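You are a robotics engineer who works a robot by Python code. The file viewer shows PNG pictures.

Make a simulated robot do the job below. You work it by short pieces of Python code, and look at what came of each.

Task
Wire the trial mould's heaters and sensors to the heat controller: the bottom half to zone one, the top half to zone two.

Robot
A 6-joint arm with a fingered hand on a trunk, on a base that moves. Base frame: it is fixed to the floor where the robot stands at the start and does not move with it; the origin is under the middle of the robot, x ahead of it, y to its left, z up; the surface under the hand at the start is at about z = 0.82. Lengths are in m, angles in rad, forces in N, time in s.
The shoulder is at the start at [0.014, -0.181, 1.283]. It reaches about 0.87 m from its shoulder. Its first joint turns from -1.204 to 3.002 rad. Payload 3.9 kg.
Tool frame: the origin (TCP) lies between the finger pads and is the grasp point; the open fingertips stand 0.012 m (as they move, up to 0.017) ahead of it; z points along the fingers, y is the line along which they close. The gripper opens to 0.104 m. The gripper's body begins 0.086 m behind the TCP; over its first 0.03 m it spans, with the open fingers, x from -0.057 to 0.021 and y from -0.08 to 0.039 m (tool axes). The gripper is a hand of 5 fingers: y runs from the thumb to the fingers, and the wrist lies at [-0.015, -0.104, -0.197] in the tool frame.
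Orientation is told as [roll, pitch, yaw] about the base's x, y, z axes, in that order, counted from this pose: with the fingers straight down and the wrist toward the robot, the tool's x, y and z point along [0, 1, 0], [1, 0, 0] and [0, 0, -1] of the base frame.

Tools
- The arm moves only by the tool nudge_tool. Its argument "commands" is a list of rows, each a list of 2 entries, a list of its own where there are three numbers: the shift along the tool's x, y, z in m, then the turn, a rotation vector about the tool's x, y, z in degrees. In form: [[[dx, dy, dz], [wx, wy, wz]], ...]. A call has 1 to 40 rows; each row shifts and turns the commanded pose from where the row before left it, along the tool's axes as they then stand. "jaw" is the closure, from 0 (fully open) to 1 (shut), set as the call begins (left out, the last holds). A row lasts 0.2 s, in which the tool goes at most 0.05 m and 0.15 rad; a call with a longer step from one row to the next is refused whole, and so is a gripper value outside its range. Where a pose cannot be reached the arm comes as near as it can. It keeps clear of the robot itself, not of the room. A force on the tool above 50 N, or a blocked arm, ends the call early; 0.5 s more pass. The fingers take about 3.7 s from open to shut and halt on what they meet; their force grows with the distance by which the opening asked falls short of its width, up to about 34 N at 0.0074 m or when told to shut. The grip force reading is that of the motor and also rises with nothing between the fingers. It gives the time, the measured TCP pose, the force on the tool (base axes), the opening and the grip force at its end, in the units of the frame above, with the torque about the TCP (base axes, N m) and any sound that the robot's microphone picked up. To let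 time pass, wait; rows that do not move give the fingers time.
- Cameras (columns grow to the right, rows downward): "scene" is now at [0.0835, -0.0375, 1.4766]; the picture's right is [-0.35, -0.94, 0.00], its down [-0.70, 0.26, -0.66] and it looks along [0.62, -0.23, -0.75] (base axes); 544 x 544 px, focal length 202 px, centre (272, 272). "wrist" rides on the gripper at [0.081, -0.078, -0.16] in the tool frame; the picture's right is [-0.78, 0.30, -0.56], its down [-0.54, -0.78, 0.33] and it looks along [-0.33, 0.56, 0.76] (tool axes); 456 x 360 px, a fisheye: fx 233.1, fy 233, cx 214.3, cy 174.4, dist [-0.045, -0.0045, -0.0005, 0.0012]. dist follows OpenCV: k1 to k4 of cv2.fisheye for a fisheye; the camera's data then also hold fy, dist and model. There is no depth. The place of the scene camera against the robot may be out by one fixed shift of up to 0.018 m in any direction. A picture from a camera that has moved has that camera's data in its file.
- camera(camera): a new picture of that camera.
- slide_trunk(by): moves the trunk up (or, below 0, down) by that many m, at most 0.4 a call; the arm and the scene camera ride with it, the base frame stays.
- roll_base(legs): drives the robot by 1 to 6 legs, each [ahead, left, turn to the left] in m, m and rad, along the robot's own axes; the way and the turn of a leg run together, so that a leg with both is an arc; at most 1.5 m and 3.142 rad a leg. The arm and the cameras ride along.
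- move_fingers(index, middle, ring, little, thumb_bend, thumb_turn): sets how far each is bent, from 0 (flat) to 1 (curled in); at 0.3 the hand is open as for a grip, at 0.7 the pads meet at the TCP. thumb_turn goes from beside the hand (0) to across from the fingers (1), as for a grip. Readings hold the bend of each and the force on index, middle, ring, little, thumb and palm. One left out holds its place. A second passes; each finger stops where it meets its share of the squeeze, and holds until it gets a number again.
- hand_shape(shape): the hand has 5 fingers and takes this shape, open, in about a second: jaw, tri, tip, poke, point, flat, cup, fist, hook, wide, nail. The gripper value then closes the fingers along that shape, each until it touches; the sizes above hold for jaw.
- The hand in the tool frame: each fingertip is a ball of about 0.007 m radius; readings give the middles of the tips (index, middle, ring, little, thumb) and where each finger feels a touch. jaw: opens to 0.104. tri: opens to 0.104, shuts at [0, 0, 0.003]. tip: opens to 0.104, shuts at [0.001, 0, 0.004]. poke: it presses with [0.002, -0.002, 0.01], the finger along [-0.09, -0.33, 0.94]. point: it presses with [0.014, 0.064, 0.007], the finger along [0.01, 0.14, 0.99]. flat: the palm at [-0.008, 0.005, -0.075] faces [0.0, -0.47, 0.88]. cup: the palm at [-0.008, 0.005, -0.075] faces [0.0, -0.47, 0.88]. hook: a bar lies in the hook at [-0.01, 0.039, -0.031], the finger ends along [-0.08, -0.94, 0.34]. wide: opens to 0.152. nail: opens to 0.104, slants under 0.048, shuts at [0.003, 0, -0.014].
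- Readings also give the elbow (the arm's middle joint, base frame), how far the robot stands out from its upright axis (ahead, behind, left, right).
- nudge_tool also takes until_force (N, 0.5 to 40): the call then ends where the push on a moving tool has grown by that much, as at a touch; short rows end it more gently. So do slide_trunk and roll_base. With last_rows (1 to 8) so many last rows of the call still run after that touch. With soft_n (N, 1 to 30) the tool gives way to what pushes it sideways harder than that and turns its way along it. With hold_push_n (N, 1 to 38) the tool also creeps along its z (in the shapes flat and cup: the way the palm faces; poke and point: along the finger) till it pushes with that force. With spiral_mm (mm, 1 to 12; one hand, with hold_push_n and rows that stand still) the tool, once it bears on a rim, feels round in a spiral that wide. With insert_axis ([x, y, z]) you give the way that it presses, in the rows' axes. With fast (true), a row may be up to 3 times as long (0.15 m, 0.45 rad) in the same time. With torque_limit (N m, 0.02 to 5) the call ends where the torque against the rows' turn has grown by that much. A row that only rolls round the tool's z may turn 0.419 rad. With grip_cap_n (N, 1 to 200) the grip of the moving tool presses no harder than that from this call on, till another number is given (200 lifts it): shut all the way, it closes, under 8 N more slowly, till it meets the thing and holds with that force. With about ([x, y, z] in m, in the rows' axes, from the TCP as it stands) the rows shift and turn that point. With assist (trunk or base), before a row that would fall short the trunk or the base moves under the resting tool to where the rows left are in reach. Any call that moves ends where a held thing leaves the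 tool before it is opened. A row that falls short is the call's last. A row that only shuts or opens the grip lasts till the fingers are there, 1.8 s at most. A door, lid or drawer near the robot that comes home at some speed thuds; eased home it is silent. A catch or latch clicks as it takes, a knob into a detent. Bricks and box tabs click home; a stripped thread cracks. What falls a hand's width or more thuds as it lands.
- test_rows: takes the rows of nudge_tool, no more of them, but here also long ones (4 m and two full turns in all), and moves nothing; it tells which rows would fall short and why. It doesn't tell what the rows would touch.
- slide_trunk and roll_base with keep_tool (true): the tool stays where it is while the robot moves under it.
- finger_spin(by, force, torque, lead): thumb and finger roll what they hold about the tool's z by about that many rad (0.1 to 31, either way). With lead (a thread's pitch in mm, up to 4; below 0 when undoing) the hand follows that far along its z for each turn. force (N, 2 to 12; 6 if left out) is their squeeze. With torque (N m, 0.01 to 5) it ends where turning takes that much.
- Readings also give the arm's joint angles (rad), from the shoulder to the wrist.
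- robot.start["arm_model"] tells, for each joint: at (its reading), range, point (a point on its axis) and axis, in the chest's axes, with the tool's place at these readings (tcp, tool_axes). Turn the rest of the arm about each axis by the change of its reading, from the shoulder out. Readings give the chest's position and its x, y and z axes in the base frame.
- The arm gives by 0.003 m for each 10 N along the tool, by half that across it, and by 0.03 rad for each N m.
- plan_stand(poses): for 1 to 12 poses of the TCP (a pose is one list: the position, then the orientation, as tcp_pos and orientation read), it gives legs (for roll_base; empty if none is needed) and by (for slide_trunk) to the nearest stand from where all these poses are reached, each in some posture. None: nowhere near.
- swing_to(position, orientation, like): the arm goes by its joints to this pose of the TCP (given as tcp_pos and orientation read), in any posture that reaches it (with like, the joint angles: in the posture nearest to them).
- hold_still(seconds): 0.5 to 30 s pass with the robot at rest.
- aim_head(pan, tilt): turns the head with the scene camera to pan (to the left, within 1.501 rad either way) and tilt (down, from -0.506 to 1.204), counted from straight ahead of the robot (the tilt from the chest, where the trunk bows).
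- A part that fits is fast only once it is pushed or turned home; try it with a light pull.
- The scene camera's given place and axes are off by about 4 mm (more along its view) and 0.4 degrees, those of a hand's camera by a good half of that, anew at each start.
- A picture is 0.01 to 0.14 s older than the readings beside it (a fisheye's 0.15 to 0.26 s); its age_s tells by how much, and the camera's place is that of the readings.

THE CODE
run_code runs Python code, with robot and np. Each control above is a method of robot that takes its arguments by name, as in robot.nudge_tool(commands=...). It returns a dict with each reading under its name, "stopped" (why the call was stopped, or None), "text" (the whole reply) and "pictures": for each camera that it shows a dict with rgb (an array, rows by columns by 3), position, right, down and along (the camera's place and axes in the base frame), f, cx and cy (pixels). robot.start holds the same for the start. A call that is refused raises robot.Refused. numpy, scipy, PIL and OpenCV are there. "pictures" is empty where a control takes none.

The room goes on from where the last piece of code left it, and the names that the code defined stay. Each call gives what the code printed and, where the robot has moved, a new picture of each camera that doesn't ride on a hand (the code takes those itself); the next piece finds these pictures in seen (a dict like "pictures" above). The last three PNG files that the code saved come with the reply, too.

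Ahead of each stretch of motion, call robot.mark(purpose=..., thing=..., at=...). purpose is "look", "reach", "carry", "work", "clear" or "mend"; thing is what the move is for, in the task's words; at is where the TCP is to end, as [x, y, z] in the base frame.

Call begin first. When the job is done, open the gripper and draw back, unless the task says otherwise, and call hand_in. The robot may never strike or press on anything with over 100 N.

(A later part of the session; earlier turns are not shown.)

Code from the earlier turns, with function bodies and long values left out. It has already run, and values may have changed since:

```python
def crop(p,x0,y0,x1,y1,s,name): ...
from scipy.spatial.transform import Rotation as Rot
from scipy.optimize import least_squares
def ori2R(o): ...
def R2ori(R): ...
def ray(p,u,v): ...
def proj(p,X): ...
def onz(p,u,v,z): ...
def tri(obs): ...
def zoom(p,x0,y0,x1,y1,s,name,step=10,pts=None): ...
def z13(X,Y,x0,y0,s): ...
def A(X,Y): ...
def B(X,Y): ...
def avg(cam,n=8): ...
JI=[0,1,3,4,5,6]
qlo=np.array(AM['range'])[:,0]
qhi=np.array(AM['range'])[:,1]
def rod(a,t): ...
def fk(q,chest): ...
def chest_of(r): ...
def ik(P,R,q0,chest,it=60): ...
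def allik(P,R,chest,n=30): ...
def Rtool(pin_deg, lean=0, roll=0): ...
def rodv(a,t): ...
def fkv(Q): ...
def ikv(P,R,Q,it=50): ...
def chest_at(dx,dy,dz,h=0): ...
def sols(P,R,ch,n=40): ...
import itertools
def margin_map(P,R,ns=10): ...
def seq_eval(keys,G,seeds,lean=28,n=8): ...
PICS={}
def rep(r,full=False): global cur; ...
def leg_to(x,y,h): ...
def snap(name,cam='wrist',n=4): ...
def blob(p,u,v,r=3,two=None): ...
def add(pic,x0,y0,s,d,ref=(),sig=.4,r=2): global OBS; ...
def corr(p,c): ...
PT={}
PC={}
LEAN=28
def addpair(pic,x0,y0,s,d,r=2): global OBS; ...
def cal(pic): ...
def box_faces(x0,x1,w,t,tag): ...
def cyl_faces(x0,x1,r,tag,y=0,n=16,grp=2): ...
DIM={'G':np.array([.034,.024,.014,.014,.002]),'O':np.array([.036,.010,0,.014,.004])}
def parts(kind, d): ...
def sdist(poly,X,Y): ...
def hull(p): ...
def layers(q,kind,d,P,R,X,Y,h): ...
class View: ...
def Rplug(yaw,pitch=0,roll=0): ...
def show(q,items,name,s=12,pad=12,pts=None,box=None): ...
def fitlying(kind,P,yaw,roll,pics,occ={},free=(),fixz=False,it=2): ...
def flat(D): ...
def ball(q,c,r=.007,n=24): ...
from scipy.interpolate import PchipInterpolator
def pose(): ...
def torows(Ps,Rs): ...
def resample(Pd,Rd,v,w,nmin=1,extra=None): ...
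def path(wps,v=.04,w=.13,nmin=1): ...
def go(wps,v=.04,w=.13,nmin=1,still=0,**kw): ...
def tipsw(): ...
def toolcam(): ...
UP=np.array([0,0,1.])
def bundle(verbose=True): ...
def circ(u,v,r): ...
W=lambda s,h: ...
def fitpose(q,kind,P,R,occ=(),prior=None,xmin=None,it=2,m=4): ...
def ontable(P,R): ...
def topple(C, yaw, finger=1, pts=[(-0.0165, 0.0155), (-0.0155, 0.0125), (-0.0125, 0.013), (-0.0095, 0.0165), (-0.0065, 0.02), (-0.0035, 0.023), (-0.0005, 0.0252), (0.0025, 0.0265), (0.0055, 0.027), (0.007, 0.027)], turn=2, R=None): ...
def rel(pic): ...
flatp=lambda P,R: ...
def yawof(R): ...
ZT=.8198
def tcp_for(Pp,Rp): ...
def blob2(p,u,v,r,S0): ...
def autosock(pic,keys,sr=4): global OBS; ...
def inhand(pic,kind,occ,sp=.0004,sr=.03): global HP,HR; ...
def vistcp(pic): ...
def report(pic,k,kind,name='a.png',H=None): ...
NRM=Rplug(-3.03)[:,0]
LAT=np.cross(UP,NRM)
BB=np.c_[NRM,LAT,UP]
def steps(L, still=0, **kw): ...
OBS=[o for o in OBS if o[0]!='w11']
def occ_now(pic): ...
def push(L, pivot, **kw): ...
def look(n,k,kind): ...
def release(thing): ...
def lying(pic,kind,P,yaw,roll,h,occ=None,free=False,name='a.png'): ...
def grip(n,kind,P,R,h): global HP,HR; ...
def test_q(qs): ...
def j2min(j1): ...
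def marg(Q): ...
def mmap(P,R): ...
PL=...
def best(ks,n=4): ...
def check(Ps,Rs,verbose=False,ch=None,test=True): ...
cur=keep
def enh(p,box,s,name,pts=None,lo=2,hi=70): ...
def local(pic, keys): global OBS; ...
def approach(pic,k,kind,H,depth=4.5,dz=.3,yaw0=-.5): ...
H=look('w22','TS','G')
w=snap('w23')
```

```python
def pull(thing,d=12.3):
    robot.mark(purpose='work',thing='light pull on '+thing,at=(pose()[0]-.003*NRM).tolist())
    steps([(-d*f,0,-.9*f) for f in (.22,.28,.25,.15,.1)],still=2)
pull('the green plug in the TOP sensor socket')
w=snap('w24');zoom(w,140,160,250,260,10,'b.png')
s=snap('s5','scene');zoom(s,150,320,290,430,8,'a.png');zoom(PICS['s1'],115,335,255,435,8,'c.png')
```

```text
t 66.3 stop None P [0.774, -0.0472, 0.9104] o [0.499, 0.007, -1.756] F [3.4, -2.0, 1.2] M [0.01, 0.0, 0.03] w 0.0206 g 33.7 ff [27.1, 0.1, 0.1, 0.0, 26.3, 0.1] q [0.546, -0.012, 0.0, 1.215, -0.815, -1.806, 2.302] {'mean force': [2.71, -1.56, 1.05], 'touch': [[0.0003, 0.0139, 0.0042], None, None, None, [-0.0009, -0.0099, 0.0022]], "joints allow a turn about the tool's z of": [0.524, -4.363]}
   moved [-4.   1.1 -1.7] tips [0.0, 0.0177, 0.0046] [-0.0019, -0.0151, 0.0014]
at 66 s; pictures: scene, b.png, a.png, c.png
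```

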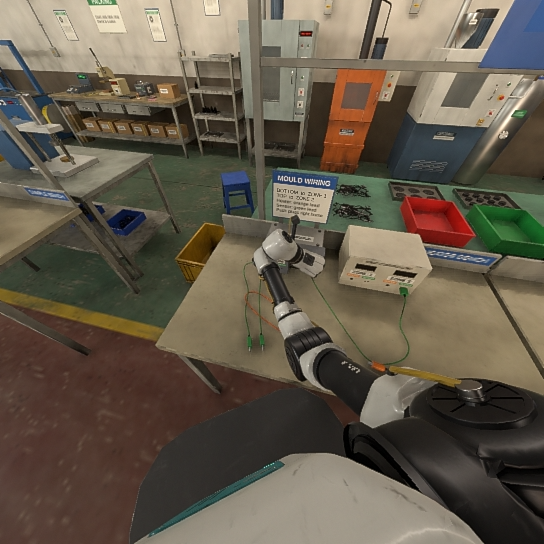

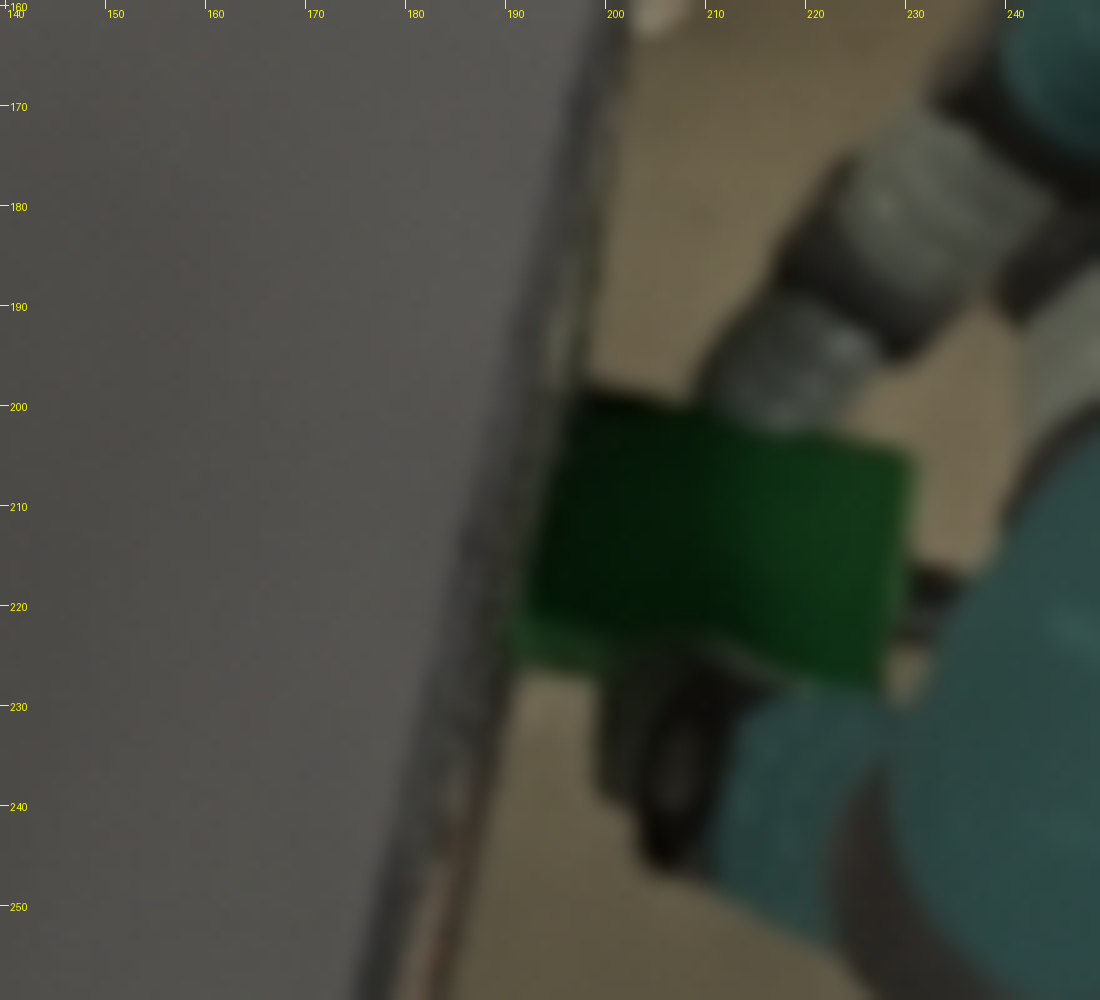

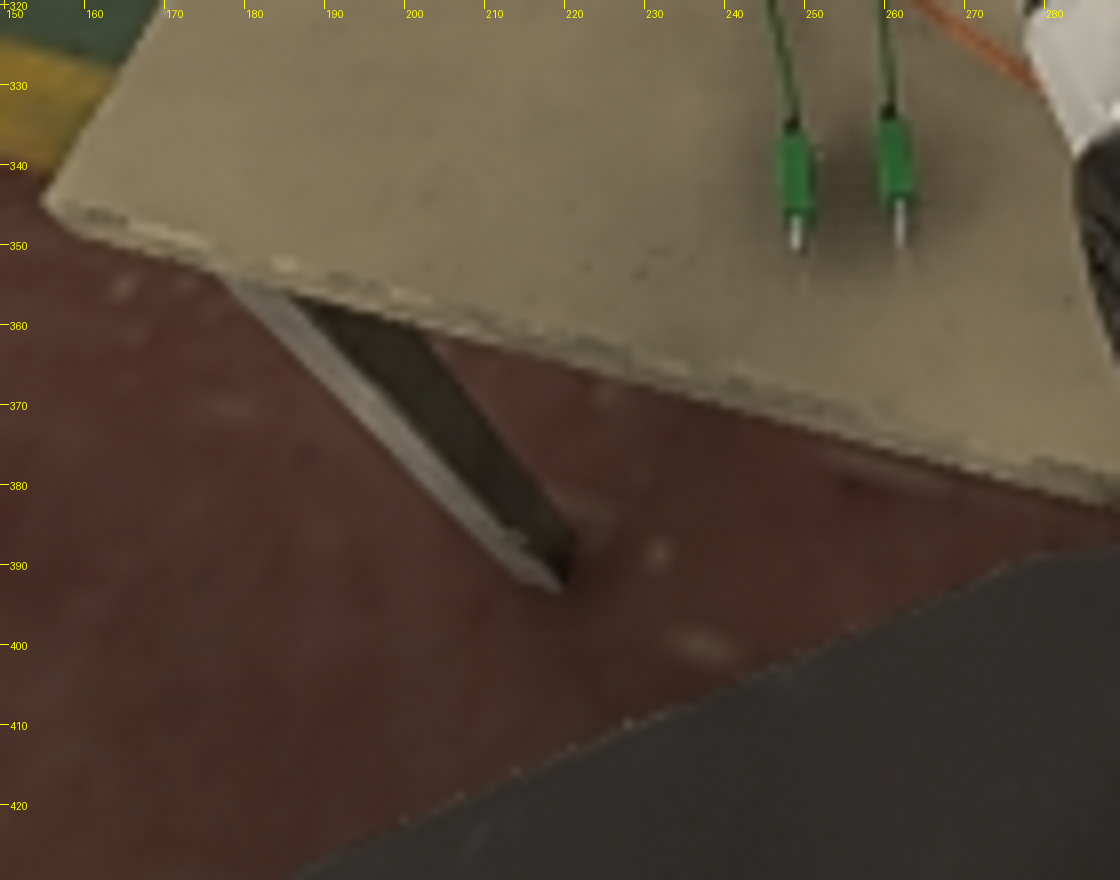

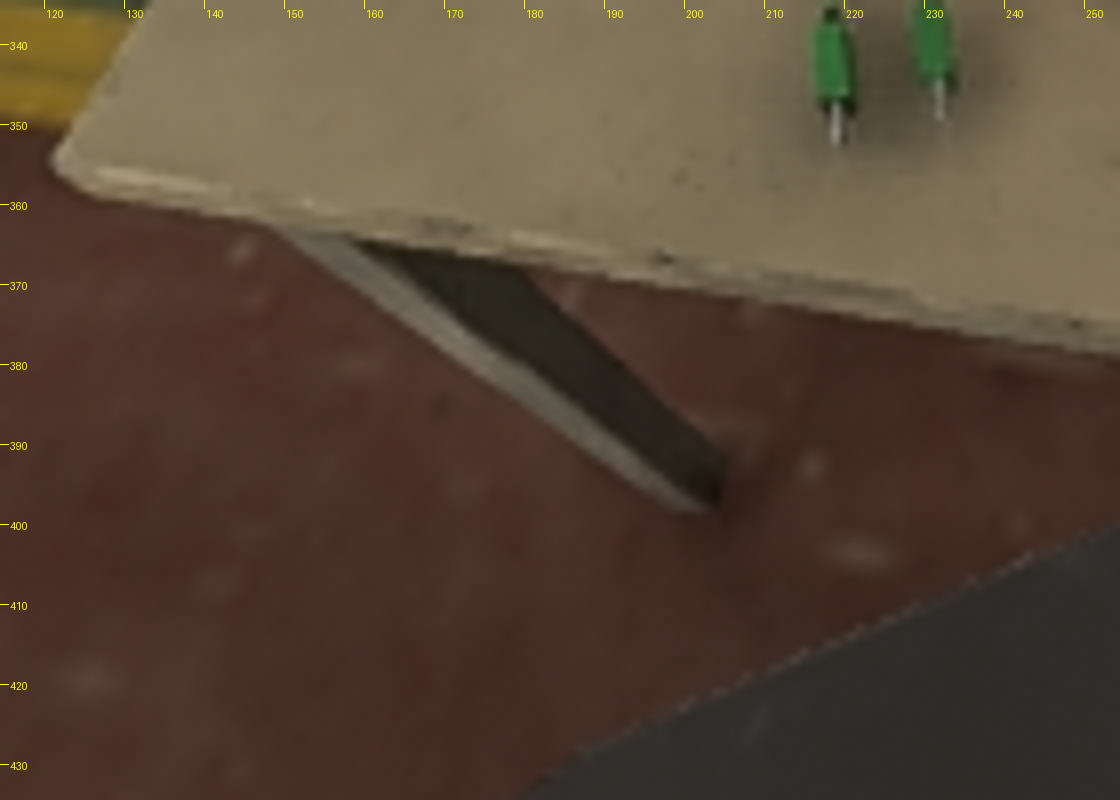

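```python
q=cal('s5');LEG=np.array([onz(q,*z13(X,Y,150,320,8),0)[:2] for X,Y in [(563,593),(520,581),(578,537)]]);print(LEG,onz(cal('s1'),*z13(713,513,115,335,8),0))
def legclear(g):
    d=(LEG-g[:2])@np.array([[np.cos(g[3]),-np.sin(g[3])],[np.sin(g[3]),np.cos(g[3])]]);r=.07;e=np.abs(d)-(.285-r);return (np.linalg.norm(np.maximum(e,0),axis=1)-r).min()
G=np.array([g for g in itertools.product([-.02,.015,.05,.085,.12,.155,.19],np.arange(-.1,.46,.05),[.065,0,-.08],np.arange(-.15,1.4,.15)) if legclear(np.array(g))>.035]);print(len(G))
CH=[chest_at(*g) for g in G];cpG=np.array([c[0] for c in CH]);cRG=np.array([c[1] for c in CH])
def marg(Q):
    Q=np.atleast_2d(Q);m=np.minimum(Q-qlo,qhi-Q);m[:,3]=np.minimum(Q[:,3]-.35,qhi[3]-Q[:,3]);m[:,1]=np.minimum(Q[:,1]-j2min(Q[:,0]),qhi[1]-Q[:,1]);return np.minimum(m[:,JI].min(1),np.abs(Q[:,5])-.15)
def mmap(P,R,seeds):
    Pc=np.einsum('nji,nj->ni',cRG,np.array(P)-cpG);Rc=cRG.transpose(0,2,1)@R;best=np.full(len(G),-1.);QB=np.zeros((len(G),7))
    for sd in seeds:
        Q,e,pts=ikv(Pc,Rc,np.tile(sd,(len(G),1)).astype(float),25);m=marg(Q);m[(e>1e-3)|(Q[:,5]*sd[5]<0)]=-1;s=m>best;best[s]=m[s];QB[s]=Q[s]
    return best,QB
M={};sd=[(0,1,0,1.2,-2.4,1.2,-.6)]
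for k in ['2H','1H','1S','BH','BS','TH']:
    for roll in ((0,25) if k[1]=='H' else (0,)):
        a_=mmap(PT[k]-.06*NRM+.008*UP,Rtool(-3,LEAN,roll),sd);b_=mmap(PT[k]-.008*NRM+.008*UP,Rtool(-9,LEAN,roll),sd);M[k+('r' if roll else '')]=(np.minimum(a_[0],b_[0]),b_[1])
for k,(P,a_) in PL.items(): M[k]=mmap(np.r_[P,.84],Rtool(a_,LEAN),[(0,1,0,1.2,-1.6,1.3,1.8)] if k[1]=='1' else [(-.2,1.2,0,1.8,-2.3,.9,-2.3)])
for ks in (['G1a','G1b','1S','BS'],['G1a','G1b','1S'],['G1b','BS'],['O1a','O1b','1H','BHr'],['G1a','G1b','1S','BS','O1a','O1b','1H','BHr'],['O2a','O2b','2H','THr'],['O2a','O2b','2H']): print(best(ks))
```

```text
[[0.4369 0.3769]
 [0.4386 0.4133]
 [0.4766 0.3787]] [0.4399 0.3761 0.    ]
2055
['G1a', 'G1b', '1S', 'BS'] [([-0.02, -0.1, 0.06, -0.15], -1.0), ([-0.02, -0.1, 0.06, 0.0], -1.0), ([-0.02, -0.1, 0.06, 0.15], -1.0), ([-0.02, -0.1, 0.06, 0.3], -1.0)]
[[0. 0. 0. 0. 0. 0.]
 [0. 0. 0. 0. 0. 0.]
 [0. 0. 0. 0. 0. 0.]
 [0. 0. 0. 0. 0. 0.]]
['G1a', 'G1b', '1S'] [([0.05, -0.1, 0.0, 1.05], 0.36), ([0.02, -0.1, 0.06, 1.2], 0.36), ([0.08, -0.05, 0.06, 1.05], 0.35), ([0.12, -0.05, 0.0, 0.9], 0.35)]
[[ 0.29  0.57  1.11 -1.8   1.55  2.16]
 [ 0.21  0.66  1.14 -1.71  1.54  2.12]
 [-0.24  1.28  1.25 -2.5   1.55 -0.39]]
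['G1b', 'BS'] [([0.05, 0.4, 0.06, 1.05], 0.26), ([0.02, 0.3, 0.06, 1.2], 0.21), ([0.02, 0.25, 0.06, 1.2], 0.21), ([0.02, 0.35, 0.06, 1.2], 0.21)]
[[-0.82  1.    0.61 -0.78  1.54  0.9 ]
 [-0.38  1.19  0.77 -2.45  1.04 -0.59]]
['O1a', 'O1b', '1H', 'BHr'] [([0.05, 0.25, 0.06, 0.9], 0.17), ([0.02, 0.15, 0.06, 1.05], 0.14), ([0.05, 0.2, 0.06, 0.9], 0.09), ([0.05, 0.1, 0.06, 1.05], 0.06)]
[[-0.44  1.08  0.59 -1.6   1.7   0.51]
 [-0.69  1.12  0.87 -1.39  1.57  0.67]
 [-0.22  1.17  0.52 -2.47  0.83 -0.91]
 [ 0.14  0.95  1.   -2.64  1.21 -0.59]]
['G1a', 'G1b', '1S', 'BS', 'O1a', 'O1b', '1H', 'BHr'] [([-0.02, -0.1, 0.06, -0.15], -1.0), ([-0.02, -0.1, 0.06, 0.0], -1.0), ([-0.02, -0.1, 0.06, 0.15], -1.0), ([-0.02, -0.1, 0.06, 0.3], -1.0)]
[[0. 0. 0. 0. 0. 0.]
 [0. 0. 0. 0. 0. 0.]
 [0. 0. 0. 0. 0. 0.]
 [0. 0. 0. 0. 0. 0.]
 [0. 0. 0. 0. 0. 0.]
 [0. 0. 0. 0. 0. 0.]
 [0. 0. 0. 0. 0. 0.]
 [0. 0. 0. 0. 0. 0.]]
['O2a', 'O2b', '2H', 'THr'] [([-0.02, -0.1, 0.06, -0.15], -1.0), ([-0.02, -0.1, 0.06, 0.0], -1.0), ([-0.02, -0.1, 0.06, 0.15], -1.0), ([-0.02, -0.1, 0.06, 0.3], -1.0)]
[[0. 0. 0. 0. 0. 0.]
 [0. 0. 0. 0. 0. 0.]
 [0. 0. 0. 0. 0. 0.]
 [0. 0. 0. 0. 0. 0.]]
['O2a', 'O2b', '2H'] [([-0.02, -0.1, 0.06, -0.15], -1.0), ([-0.02, -0.1, 0.06, 0.0], -1.0), ([-0.02, -0.1, 0.06, 0.15], -1.0), ([-0.02, -0.1, 0.06, 0.3], -1.0)]
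[[0. 0. 0. 0. 0. 0.]
 [0. 0. 0. 0. 0. 0.]
 [0. 0. 0. 0. 0. 0.]]
at 66 s; pictures: none, as the robot has not moved
```

```python
G=np.array([g for g in itertools.product(np.arange(-.02,.2,.025),np.arange(-.05,.46,.04),[.065,.01,-.05],np.arange(.45,1.45,.1)) if legclear(np.array(g))>.035]);print(len(G))
CH=[chest_at(*g) for g in G];cpG=np.array([c[0] for c in CH]);cRG=np.array([c[1] for c in CH])
M={}
for k in ['1H','1S','BH','BS']:
    roll=15 if k[1]=='H' else 0
    a_=mmap(PT[k]-.06*NRM+.008*UP,Rtool(-3,LEAN,roll),sd);b_=mmap(PT[k]-.008*NRM+.008*UP,Rtool(-9,LEAN,roll),sd);M[k]=(np.minimum(a_[0],b_[0]),b_[1])
for k,(P,a_) in PL.items():
    if k[1]=='1': M[k]=mmap(np.r_[P,.835],Rtool(a_,LEAN),[(0,1,0,1.2,-1.6,1.3,1.5)])
for ks in (['G1b','BS'],['G1a','1S','O1a','BH','O1b','1H'],['G1a','1S','O1b','1H'],['G1b','BS','O1a','BH'],['O1a','BH','O1b','1H'],['G1b','BS','O1a','BH','O1b','1H'],['BS'],['BH']): print(best(ks))
```

```text
2559
['G1b', 'BS'] [([0.06, 0.39, 0.06, 1.05], 0.29), ([0.03, 0.35, 0.06, 1.15], 0.27), ([0.03, 0.27, 0.06, 1.15], 0.24), ([0.01, 0.23, 0.06, 1.25], 0.24)]
[[-0.84  1.    0.67 -0.77  1.5   0.92]
 [-0.4   1.2   0.83 -2.45  1.07 -0.55]]
['G1a', '1S', 'O1a', 'BH', 'O1b', '1H'] [([-0.02, -0.05, 0.06, 0.45], -1.0), ([-0.02, -0.05, 0.06, 0.55], -1.0), ([-0.02, -0.05, 0.06, 0.65], -1.0), ([-0.02, -0.05, 0.06, 0.75], -1.0)]
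[[0. 0. 0. 0. 0. 0.]
 [0. 0. 0. 0. 0. 0.]
 [0. 0. 0. 0. 0. 0.]
 [0. 0. 0. 0. 0. 0.]
 [0. 0. 0. 0. 0. 0.]
 [0. 0. 0. 0. 0. 0.]]
['G1a', '1S', 'O1b', '1H'] [([0.08, -0.05, 0.06, 1.05], 0.32), ([0.01, -0.05, 0.06, 1.15], 0.3), ([0.03, -0.01, 0.06, 1.05], 0.3), ([0.01, 0.03, 0.06, 1.05], 0.28)]
[[ 0.1   0.57  1.11 -1.75  1.42  2.02]
 [-0.41  1.22  1.21 -2.52  1.38 -0.3 ]
 [-0.33  0.87  1.3  -1.64  1.66  1.4 ]
 [-0.47  1.29  1.27 -2.31  1.18 -0.19]]
['G1b', 'BS', 'O1a', 'BH'] [([0.01, 0.15, 0.06, 1.35], 0.17), ([0.06, 0.23, 0.06, 1.15], 0.16), ([0.03, 0.19, 0.06, 1.25], 0.15), ([0.03, 0.15, 0.06, 1.25], 0.12)]
[[-0.98  1.06  1.04 -0.47  1.15  1.21]
 [-0.07  1.11  0.64 -2.61  1.31 -0.51]
 [-0.92  0.97  0.56 -1.01  1.54  0.49]
 [-0.16  1.15  0.73 -2.36  1.17 -0.42]]
['O1a', 'BH', 'O1b', '1H'] [([-0.02, -0.05, 0.06, 0.45], -1.0), ([-0.02, -0.05, 0.06, 0.55], -1.0), ([-0.02, -0.05, 0.06, 0.65], -1.0), ([-0.02, -0.05, 0.06, 0.75], -1.0)]
[[0. 0. 0. 0. 0. 0.]
 [0. 0. 0. 0. 0. 0.]
 [0. 0. 0. 0. 0. 0.]
 [0. 0. 0. 0. 0. 0.]]
['G1b', 'BS', 'O1a', 'BH', 'O1b', '1H'] [([-0.02, -0.05, 0.06, 0.45], -1.0), ([-0.02, -0.05, 0.06, 0.55], -1.0), ([-0.02, -0.05, 0.06, 0.65], -1.0), ([-0.02, -0.05, 0.06, 0.75], -1.0)]
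[[0. 0. 0. 0. 0. 0.]
 [0. 0. 0. 0. 0. 0.]
 [0. 0. 0. 0. 0. 0.]
 [0. 0. 0. 0. 0. 0.]
 [0. 0. 0. 0. 0. 0.]
 [0. 0. 0. 0. 0. 0.]]
['BS'] [([0.13, 0.11, 0.06, 1.35], 0.46), ([0.06, 0.15, 0.06, 1.35], 0.45), ([0.06, 0.15, 0.01, 1.25], 0.45), ([0.1, 0.11, 0.06, 1.35], 0.43)]
[[-0.47  1.19  1.29 -2.4   1.54 -0.02]]
['BH'] [([0.08, 0.11, 0.06, 1.35], 0.54), ([0.06, 0.07, 0.01, 1.35], 0.54), ([0.08, 0.07, 0.01, 1.35], 0.54), ([0.13, 0.11, 0.01, 1.25], 0.53)]
[[-0.36  1.2   1.13 -2.32  1.31 -0.09]]
at 66 s; pictures: none, as the robot has not moved
```

```python
G=np.array([g for g in itertools.product(np.arange(.03,.21,.02),np.arange(.05,.42,.03),[.065,.03],np.arange(.3,1.05,.06)) if legclear(np.array(g))>.035]);print(len(G))
CH=[chest_at(*g) for g in G];cpG=np.array([c[0] for c in CH]);cRG=np.array([c[1] for c in CH])
M={};sd=[(0,.6,0,1.2,0,-1.3,2.4)]
for k in ['1H','1S','BH','BS']:
    a_=mmap(PT[k]-.06*NRM+.008*UP,Rtool(-3,LEAN),sd);b_=mmap(PT[k]-.008*NRM+.008*UP,Rtool(-10,LEAN),sd);M[k]=(np.minimum(a_[0],b_[0]),b_[1])
for k,(P,a_) in PL.items():
    if k[1]=='1':
        for s,l in (('',28),('s',25)): M[k+s]=mmap(np.r_[P,.835],Rtool(a_,l),[(-.4,1,0,1.5,1.6,-1.4,-1.5)])
for ks in (['G1a','G1b','BS','1S','O1a','O1b','BH','1H'],['G1a','G1b','BS','1S','O1as','O1bs','BH','1H']): print(best(ks,8))
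```

```text
1878
['G1a', 'G1b', 'BS', '1S', 'O1a', 'O1b', 'BH', '1H'] [([0.11, 0.26, 0.06, 0.66], 0.19), ([0.09, 0.26, 0.06, 0.72], 0.18), ([0.09, 0.23, 0.06, 0.72], 0.16), ([0.11, 0.23, 0.06, 0.66], 0.16), ([0.09, 0.2, 0.06, 0.72], 0.16), ([0.07, 0.26, 0.06, 0.78], 0.15), ([0.07, 0.23, 0.06, 0.78], 0.14), ([0.09, 0.29, 0.03, 0.66], 0.14)]
[[-0.25  0.81  1.68  1.57 -1.54 -1.08]
 [-0.27  0.9   1.59  1.66 -1.53 -1.18]
 [ 0.37  0.37  0.99 -0.44 -1.49  2.48]
 [-0.11  0.94  0.87  0.22 -0.99  2.44]
 [-0.35  1.01  1.31  1.39 -1.82 -2.06]
 [-0.52  1.07  1.51  1.5  -1.7  -1.93]
 [ 0.48  0.27  0.88 -0.54 -1.5   2.52]
 [-0.11  0.9   1.03  0.15 -1.14  2.5 ]]
['G1a', 'G1b', 'BS', '1S', 'O1as', 'O1bs', 'BH', '1H'] [([0.11, 0.26, 0.06, 0.66], 0.22), ([0.11, 0.23, 0.06, 0.66], 0.2), ([0.11, 0.2, 0.06, 0.66], 0.2), ([0.07, 0.23, 0.06, 0.72], 0.19), ([0.09, 0.26, 0.06, 0.72], 0.18), ([0.13, 0.23, 0.06, 0.6], 0.18), ([0.11, 0.26, 0.03, 0.6], 0.18), ([0.09, 0.26, 0.06, 0.66], 0.18)]
[[-0.25  0.81  1.68  1.57 -1.54 -1.08]
 [-0.27  0.9   1.59  1.66 -1.53 -1.18]
 [ 0.37  0.37  0.99 -0.44 -1.49  2.48]
 [-0.11  0.94  0.87  0.22 -0.99  2.44]
 [-0.4   1.05  1.34  1.47 -1.75 -2.08]
 [-0.58  1.12  1.53  1.58 -1.61 -1.97]
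 [ 0.48  0.27  0.88 -0.54 -1.5   2.52]
 [-0.11  0.9   1.03  0.15 -1.14  2.5 ]]
at 66 s; pictures: none, as the robot has not moved
```

```python
release('green sensor plug in the TOP half')
assert cur['gripper_width']>.03
robot.mark(purpose='clear',thing='green sensor plug in the TOP half',at=(pose()[0]+.062*UP).tolist())
rep(robot.slide_trunk(by=.062))
w=snap('w25');zoom(w,0,0,456,360,2.5,'a.png',20)
robot.mark(purpose='reach',thing='second green sensor lead, first plug',at=[.478,.126,.835])
rep(robot.roll_base(legs=[leg_to(.103,.243,.67)]));print(cur['robot x, y, heading'],cur['chest position'],cur['chest axes'],cur['trunk travel left (down, up)'])
w=snap('w26');zoom(w,0,0,456,360,2.5,'b.png',20);s=snap('s6','scene')
```

```text
t 67.7 stop None P [0.7728, -0.0489, 0.9093] o [0.497, 0.01, -1.756] F [0.4, 0.6, 0.3] M [0.02, -0.04, 0.0] w 0.0351 g 0.0 ff [0.0, 0.0, 0.0, 0.0, 0.0, 0.0] q [0.545, -0.012, 0.0, 1.215, -0.813, -1.808, 2.302] {'mean force': [0.98, -0.44, 0.28], "joints allow a turn about the tool's z of": [0.524, -4.363]}
t 69.0 stop None P [0.7734, -0.0483, 0.971] o [0.495, 0.008, -1.756] F [-0.2, -0.8, -0.3] M [-0.01, 0.02, -0.01] w 0.0351 g 0.1 ff [0.0, 0.0, 0.0, 0.0, 0.0, 0.1] q [0.541, -0.01, 0.0, 1.192, -0.81, -1.801, 2.309] {}
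t 71.3 stop None P [0.7341, 0.2695, 0.972] o [0.494, 0.006, -1.638] F [-0.7, 0.5, -1.1] M [0.0, 0.01, -0.04] w 0.0351 g 0.1 ff [0.1, 0.0, 0.1, 0.0, 0.1, 0.1] q [0.543, -0.012, 0.0, 1.194, -0.813, -1.805, 2.307] {}
[0.0975, 0.2385, 0.663] [0.0795, 0.223, 1.3436] [[0.7883, 0.6153, -0.0023], [-0.6153, 0.7883, 0.001], [0.0025, 0.0006, 1.0]] [-0.447, 0.01]
at 71 s; pictures: scene, a.png, b.png
```

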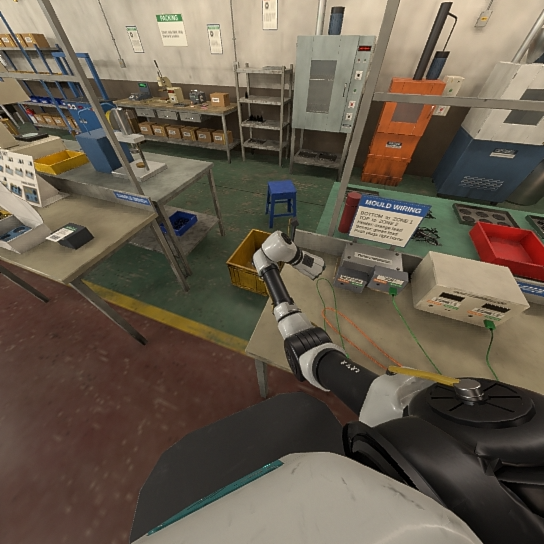

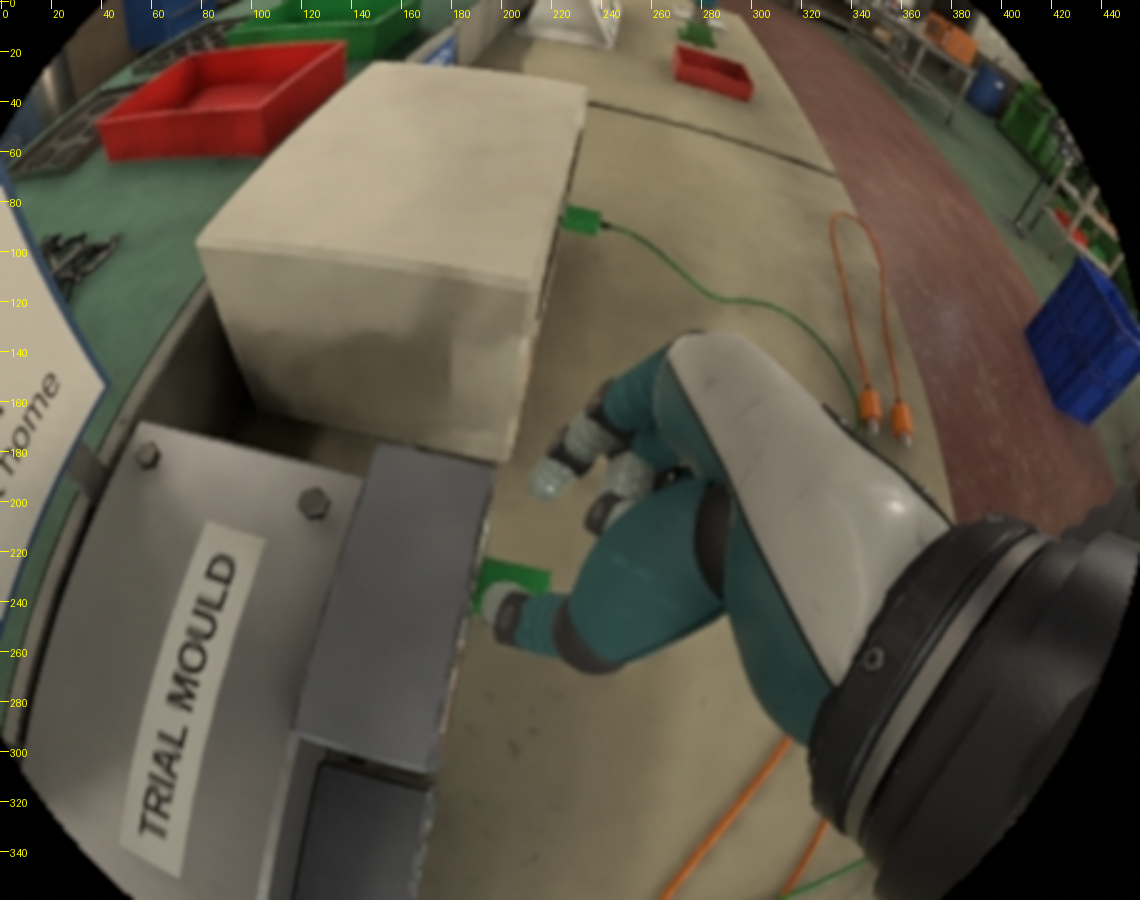

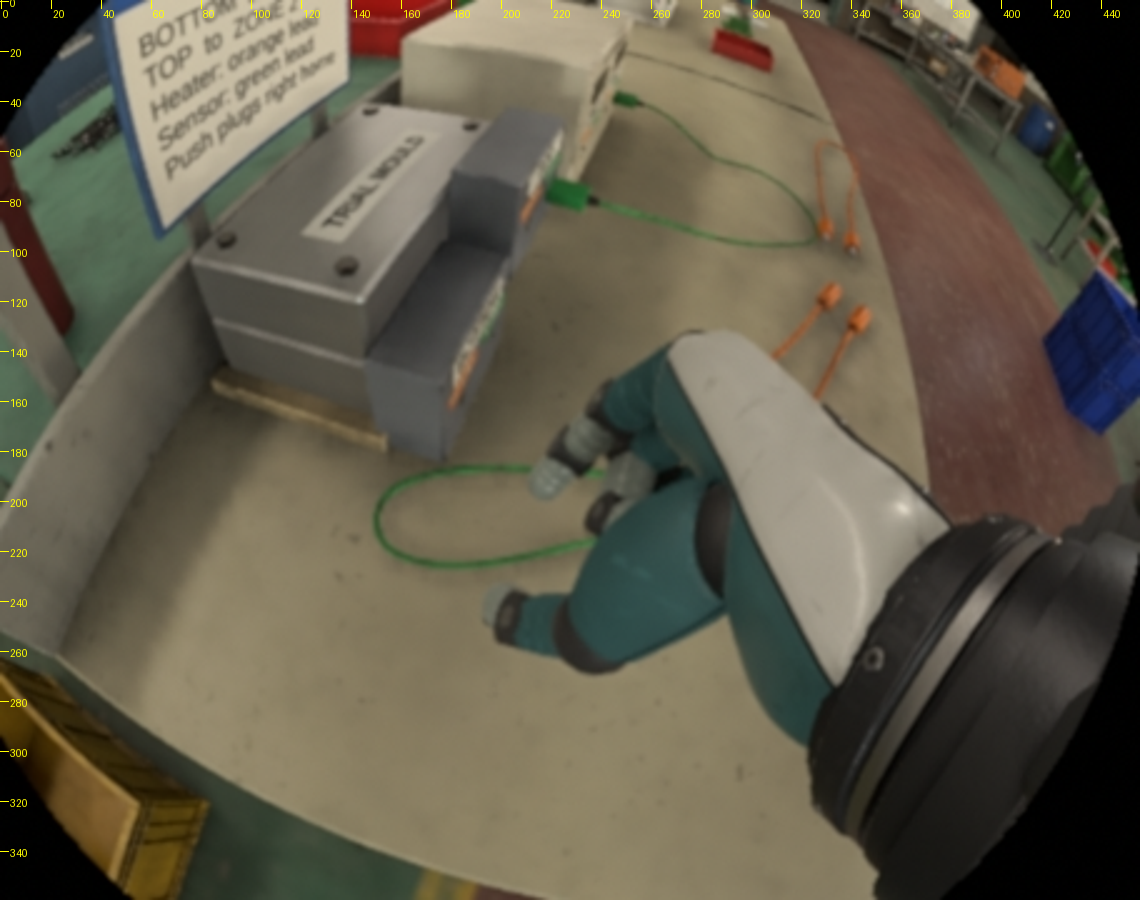

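```python
G1a=fitlying('G',np.r_[(PT['rG1a']+.036*Rplug(-161)[:,0])[:2],ZT+.011],-161,90,['s0','s1','s5'],fixz=True)
G1b=fitlying('G',np.r_[(PT['rG1b']+.036*Rplug(-161)[:,0])[:2],ZT+.011],-161,90,['s0','s1','s5','w0','w1'],fixz=True)
HANDPTS=np.array([[0,.025,.012],[0,-.028,.012],[-.05,.035,-.03],[.081,-.078,-.16],[-.058,.04,-.09],[.024,.04,-.08],[-.058,-.05,-.12]])
def jpath(qe,via,Pe,Re,v=.04,w=.14,lo=.05,hi=.95,qmid=None,verbose=False):
    # orientation from a joint-space line, position from a spline through via
    ch=chest_of(cur);q0=np.array(cur['joint angles']);P0,Ra=pose();Ps=np.array([P0]+list(via)+[Pe])
    t=np.r_[0,np.cumsum(np.sqrt(np.linalg.norm(np.diff(Ps,axis=0),axis=1)))];td=np.linspace(0,1,160);Pd=PchipInterpolator(t/t[-1],Ps)(td)
    s=np.clip((td-lo)/(hi-lo),0,1);s=.5*s+.5*s*s*(3-2*s);Q=q0+np.outer(s,qe-q0)+(0 if qmid is None else np.outer(np.sin(np.pi*s),qmid))
    Rf=Rot.from_matrix(ch[1]@fkv(Q)[1]);e0=(Rf[0].inv()*Rot.from_matrix(Ra)).as_rotvec();e1=(Rf[-1].inv()*Rot.from_matrix(Re)).as_rotvec()
    Ps,Rs=resample(Pd,Rf*Rot.from_rotvec(np.outer(1-s,e0)+np.outer(s,e1)),v,w)
    if verbose:
        for P,R in list(zip(Ps,Rs))[::2]:
            a_=R@[np.cos(.49),0,np.sin(.49)];X=HANDPTS@R.T+P;print(P.round(3),'pin',round(np.degrees(np.arctan2(a_[1],a_[0]))),round(np.degrees(np.arcsin(a_[2]))),'roll',round(np.degrees(np.arcsin(-R[2,1]))),'zmin',X[:,2].min().round(3),'xmax',X[:,0].max().round(3))
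    return Ps,Rs
def run(Ps,Rs,**kw):
    r=rep(robot.nudge_tool(commands=torows(Ps,Rs),**kw));P,R=pose();print('   miss mm',((P-Ps[-1])*1000).round(1),'deg',np.degrees(Rot.from_matrix(R@Rs[-1].T).as_rotvec()).round(2));return np.linalg.norm(P-Ps[-1])<.008
tt=np.array([-.0002,-.0248,.0028])
Rh=Rtool(G1a[1],LEAN);Cb=G1a[0]-.017*Rplug(G1a[1])[:,0];Ph=np.r_[Cb[:2],ZT+.042]-.0185*Rh[:,1]-Rh@tt
qe,e=ik(Ph,Rh,[-.25,.8,0,1.7,1.57,-1.5,-1.1],chest_of(cur));print(qe,e)
pp=jpath(qe,[np.array([.61,.20,.935]),Ph+[.012,.006,.025]],Ph,Rh,lo=0,verbose=True);check(*pp)
```

```text
G [0.4622 0.1213 0.8308] yaw -160.2 [0.031  0.0218 0.012  0.0142 0.0015] rms 4.69
G [0.4755 0.0845 0.8308] yaw -161.3 [0.031  0.0218 0.012  0.0142 0.0015] rms 3.15
[-0.2015  0.8285  0.      1.7479  1.5946 -1.5895 -0.9832] 2.7184916938934387e-05
[0.734 0.27  0.972] pin -4 0 roll 0 zmin 0.961 xmax 0.742
[0.714 0.258 0.967] pin 2 -7 roll 1 zmin 0.955 xmax 0.729
[0.688 0.243 0.959] pin 14 -18 roll 3 zmin 0.946 xmax 0.724
[0.667 0.231 0.953] pin 29 -27 roll 9 zmin 0.938 xmax 0.717
[0.648 0.221 0.947] pin 46 -32 roll 15 zmin 0.929 xmax 0.708
[0.631 0.211 0.942] pin 65 -34 roll 23 zmin 0.921 xmax 0.704
[0.614 0.202 0.936] pin 84 -31 roll 30 zmin 0.913 xmax 0.695
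[0.597 0.193 0.931] pin 101 -26 roll 37 zmin 0.906 xmax 0.68
[0.578 0.183 0.925] pin 116 -20 roll 41 zmin 0.9 xmax 0.673
[0.558 0.174 0.919] pin 130 -13 roll 42 zmin 0.894 xmax 0.665
[0.539 0.164 0.913] pin 143 -6 roll 39 zmin 0.889 xmax 0.65
[0.52  0.154 0.907] pin 157 -1 roll 33 zmin 0.884 xmax 0.63
[0.503 0.146 0.899] pin 170 2 roll 25 zmin 0.879 xmax 0.61
[0.49 0.14 0.89] pin -177 3 roll 15 zmin 0.874 xmax 0.604
[0.482 0.136 0.879] pin -165 1 roll 5 zmin 0.866 xmax 0.599
[0.477 0.133 0.864] pin -160 0 roll 0 zmin 0.854 xmax 0.595
rows 30 margins [0.21, 0.19, 0.15, 0.11, 0.07, 0.04, 0.01, 0.0, 0.0, 0.0, 0.0, 0.0, 0.0, 0.0, 0.0, 0.02, 0.05, 0.09, 0.14, 0.19, 0.24, 0.29, 0.34, 0.38, 0.42, 0.45, 0.46, 0.46, 0.45, 0.43, 0.42] err 0.023 maxdq 0.17 qend [-0.2   0.83  1.75  1.59 -1.59 -0.98]
  test: would fall short: row 7, 8, 10 (row 7: joint 5 at its end (1 is at the shoulder); short by 0.005 m and 0.07 rad; another posture of the arm reaches the last pose; with assist the robot looks for a place from which the rows are in reach)
at 71 s; pictures: scene
```

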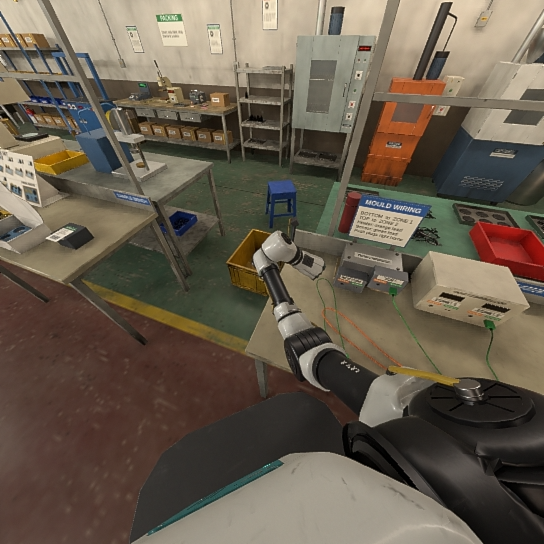

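```python
def pinof(R): a_=R@[np.cos(np.radians(LEAN)),0,np.sin(np.radians(LEAN))];return np.degrees(np.arctan2(a_[1],a_[0]))
def ypath(a0,via,Pe,Re,a1,v=.04,w=.14):
    # via: (P,pin,lean,roll); a0,a1 = unwrapped pin directions at both ends
    P0,Ra=pose();un=lambda a,b:b+(a-b+180)%360-180;a0=un(pinof(Ra),a0);a1=un(pinof(Re),a1)
    K=np.array([np.r_[P0,a0,LEAN,0]]+[np.r_[x[0],x[1:]] for x in via]+[np.r_[Pe,a1,LEAN,0]])
    t=np.r_[0,np.cumsum(np.sqrt(np.linalg.norm(np.diff(K[:,:3],axis=0),axis=1)+.002*np.abs(np.diff(K[:,3]))))];s=np.linspace(0,1,200);D=PchipInterpolator(t/t[-1],K)(s)
    Rf=Rot.from_matrix([Rtool(*d[3:]) for d in D]);e0=(Rf[0].inv()*Rot.from_matrix(Ra)).as_rotvec();e1=(Rf[-1].inv()*Rot.from_matrix(Re)).as_rotvec()
    return resample(D[:,:3],Rf*Rot.from_rotvec(np.outer(1-s,e0)+np.outer(s,e1)),v,w)
pp=ypath(-4,[([.62,.20,.935],90,LEAN,6),(Ph+[.012,.006,.025],190,LEAN,0)],Ph,Rh,200)
if check(*pp,verbose=True):
    robot.mark(purpose='reach',thing='second green sensor lead, first plug',at=(Ph-.028*UP).tolist())
    run(*pp);w=snap('w27');zoom(w,0,0,456,360,2.5,'b.png',20)
    P,R=lying('w27','G',G1a[0],G1a[1],90,.011)
```

```text
[0.734 0.27  0.972] [ 0.55 -0.01  1.18 -0.8  -1.8   2.31] 0.0001
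[0.73  0.267 0.971] [ 0.51 -0.    1.25 -0.8  -1.78  2.26] 0.0
[0.723 0.262 0.969] [ 0.43  0.01  1.37 -0.77 -1.73  2.15] 0.0
[0.714 0.256 0.966] [ 0.34  0.02  1.51 -0.73 -1.67  2.03] 0.0
[0.705 0.25  0.963] [ 0.25  0.05  1.63 -0.66 -1.61  1.92] 0.0
[0.695 0.244 0.96 ] [ 0.17  0.09  1.74 -0.57 -1.56  1.82] 0.0
[0.686 0.238 0.957] [ 0.09  0.14  1.84 -0.46 -1.51  1.73] 0.0
[0.677 0.232 0.954] [ 0.01  0.2   1.92 -0.34 -1.46  1.65] 0.0
[0.667 0.226 0.951] [-0.06  0.29  1.98 -0.21 -1.4   1.59] 0.0
[0.658 0.221 0.947] [-0.14  0.38  2.04 -0.07 -1.33  1.54] 0.0
[0.648 0.215 0.944] [-0.22  0.49  2.07  0.06 -1.23  1.51] 0.0
[0.638 0.21  0.941] [-0.3   0.62  2.1   0.18 -1.12  1.47] 0.0
[0.628 0.205 0.938] [-0.39  0.74  2.11  0.29 -0.99  1.43] 0.0
[0.619 0.199 0.935] [-0.47  0.86  2.11  0.4  -0.85  1.38] 0.0
[0.609 0.194 0.931] [-0.54  0.98  2.1   0.5  -0.71  1.31] 0.0
[0.599 0.189 0.929] [-0.61  1.1   2.08  0.6  -0.57  1.22] 0.0
[0.589 0.184 0.926] [-0.68  1.21  2.07  0.72 -0.43  1.09] 0.0001
[0.578 0.18  0.923] [-0.74  1.32  2.05  0.89 -0.31  0.91] 0.0001
[0.568 0.175 0.92 ] [-0.8   1.45  2.04  1.16 -0.2   0.64] 0.0002
[0.558 0.17  0.918] [-1.04  1.65  1.94  0.61  0.14  1.17] 0.0002
[0.548 0.166 0.915] [-1.11  1.71  1.87  0.46  0.28  1.24] 0.0001
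[0.537 0.161 0.912] [-1.15  1.77  1.82  0.4   0.39  1.22] 0.0036
[0.527 0.156 0.908] [-1.15  1.82  1.78  0.35  0.48  1.19] 0.0302
[0.517 0.152 0.905] [-1.15  1.87  1.74  0.3   0.57  1.15] 0.0532
[0.506 0.147 0.901] [-1.15  1.92  1.71  0.25  0.64  1.1 ] 0.0742
[0.496 0.143 0.895] [-1.15  1.97  1.69  0.2   0.7   1.05] 0.0944
[0.486 0.138 0.886] [-1.15  2.03  1.67  0.17  0.74  0.99] 0.1189
[0.48  0.135 0.875] [-1.15  2.08  1.65  0.16  0.76  0.94] 0.1416
[0.477 0.133 0.864] [-1.15  2.1   1.64  0.17  0.76  0.9 ] 0.1609
rows 28 margins [0.21, 0.2, 0.18, 0.17, 0.16, 0.16, 0.18, 0.21, 0.28, 0.38, 0.44, 0.42, 0.41, 0.41, 0.42, 0.42, 0.28, 0.16, 0.05, -0.01, 0.04, 0.0, 0.0, 0.0, 0.0, 0.0, 0.0, 0.0, 0.0] err 0.1609 maxdq 0.55 qend [-1.15  2.1   1.64  0.17  0.76  0.9 ]
  test: would fall short: row 22, 23, 24, 25, 26, 27, 28 (row 22: joint 1 at its end (1 is at the shoulder); short by 0.006 m and 0.07 rad; another posture of the arm reaches the last pose; with assist the robot looks for a place from which the rows are in r
at 71 s; pictures: scene
```

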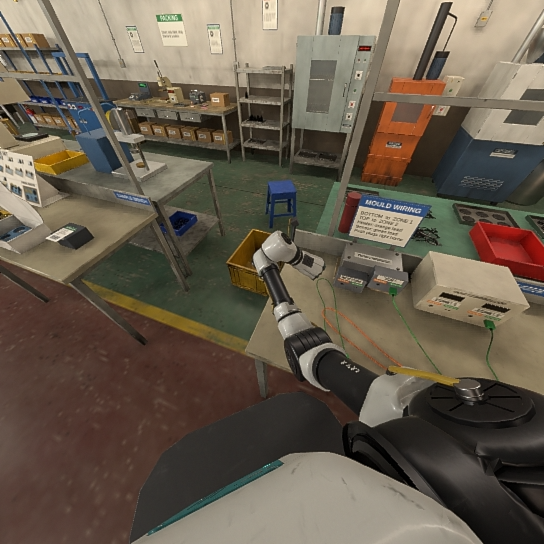

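```python
QM=lambda a:np.array([0,0,0,0,0,a,0.])
pp=jpath(qe,[np.array([.61,.19,.935]),Ph+[.012,.006,.025]],Ph,Rh,lo=0,qmid=QM(.45),verbose=True)
if check(*pp):
    robot.mark(purpose='reach',thing='second green sensor lead, first plug',at=(Ph-.028*UP).tolist())
    run(*pp);w=snap('w27');zoom(w,0,0,456,360,2.5,'b.png',20)
    P,R=lying('w27','G',G1a[0],G1a[1],90,.011)
```

```text
[0.734 0.27  0.972] pin -4 0 roll 0 zmin 0.961 xmax 0.742
[0.715 0.256 0.967] pin 4 -5 roll 2 zmin 0.955 xmax 0.722
[0.691 0.239 0.96 ] pin 19 -11 roll 5 zmin 0.947 xmax 0.704
[0.67  0.225 0.954] pin 34 -14 roll 9 zmin 0.939 xmax 0.702
[0.651 0.213 0.948] pin 50 -15 roll 12 zmin 0.931 xmax 0.697
[0.632 0.202 0.942] pin 66 -15 roll 15 zmin 0.924 xmax 0.688
[0.613 0.192 0.936] pin 82 -15 roll 17 zmin 0.918 xmax 0.675
[0.593 0.182 0.93 ] pin 98 -14 roll 18 zmin 0.911 xmax 0.658
[0.571 0.172 0.923] pin 113 -13 roll 18 zmin 0.904 xmax 0.654
[0.548 0.163 0.916] pin 129 -11 roll 19 zmin 0.897 xmax 0.644
[0.527 0.155 0.909] pin 144 -9 roll 18 zmin 0.891 xmax 0.629
[0.508 0.147 0.902] pin 159 -6 roll 16 zmin 0.884 xmax 0.61
[0.494 0.141 0.894] pin 174 -3 roll 13 zmin 0.877 xmax 0.592
[0.485 0.137 0.884] pin -172 -1 roll 7 zmin 0.87 xmax 0.596
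[0.479 0.134 0.873] pin -161 0 roll 1 zmin 0.862 xmax 0.596
rows 29 margins [0.21, 0.2, 0.2, 0.19, 0.19, 0.19, 0.2, 0.21, 0.23, 0.27, 0.33, 0.4, 0.41, 0.39, 0.37, 0.36, 0.36, 0.36, 0.36, 0.37, 0.38, 0.4, 0.43, 0.47, 0.51, 0.57, 0.62, 0.52, 0.44, 0.42] err 0.0001 maxdq 0.2 qend [-0.2   0.83  1.75  1.59 -1.59 -0.98]
  test: every row is in reach
t 78.1 stop None P [0.4795, 0.1305, 0.8651] o [0.488, -0.005, 1.917] F [-0.3, -0.4, 0.0] M [-0.01, -0.02, 0.02] w 0.0351 g 0.0 ff [0.0, 0.0, 0.0, 0.1, 0.0, 0.0] q [-0.201, 0.826, 0.0, 1.756, 1.592, -1.59, -0.974] {"joints allow a turn about the tool's z of": [2.618, -0.349]}
   miss mm [ 2.4 -2.9  0.7] deg [0.28 0.06 0.04]
fit [0.4631 0.1212 0.8308] ypr [-157.7    0.1   90.1] rms 3.35
at 78 s; pictures: scene, b.png, a.png
```

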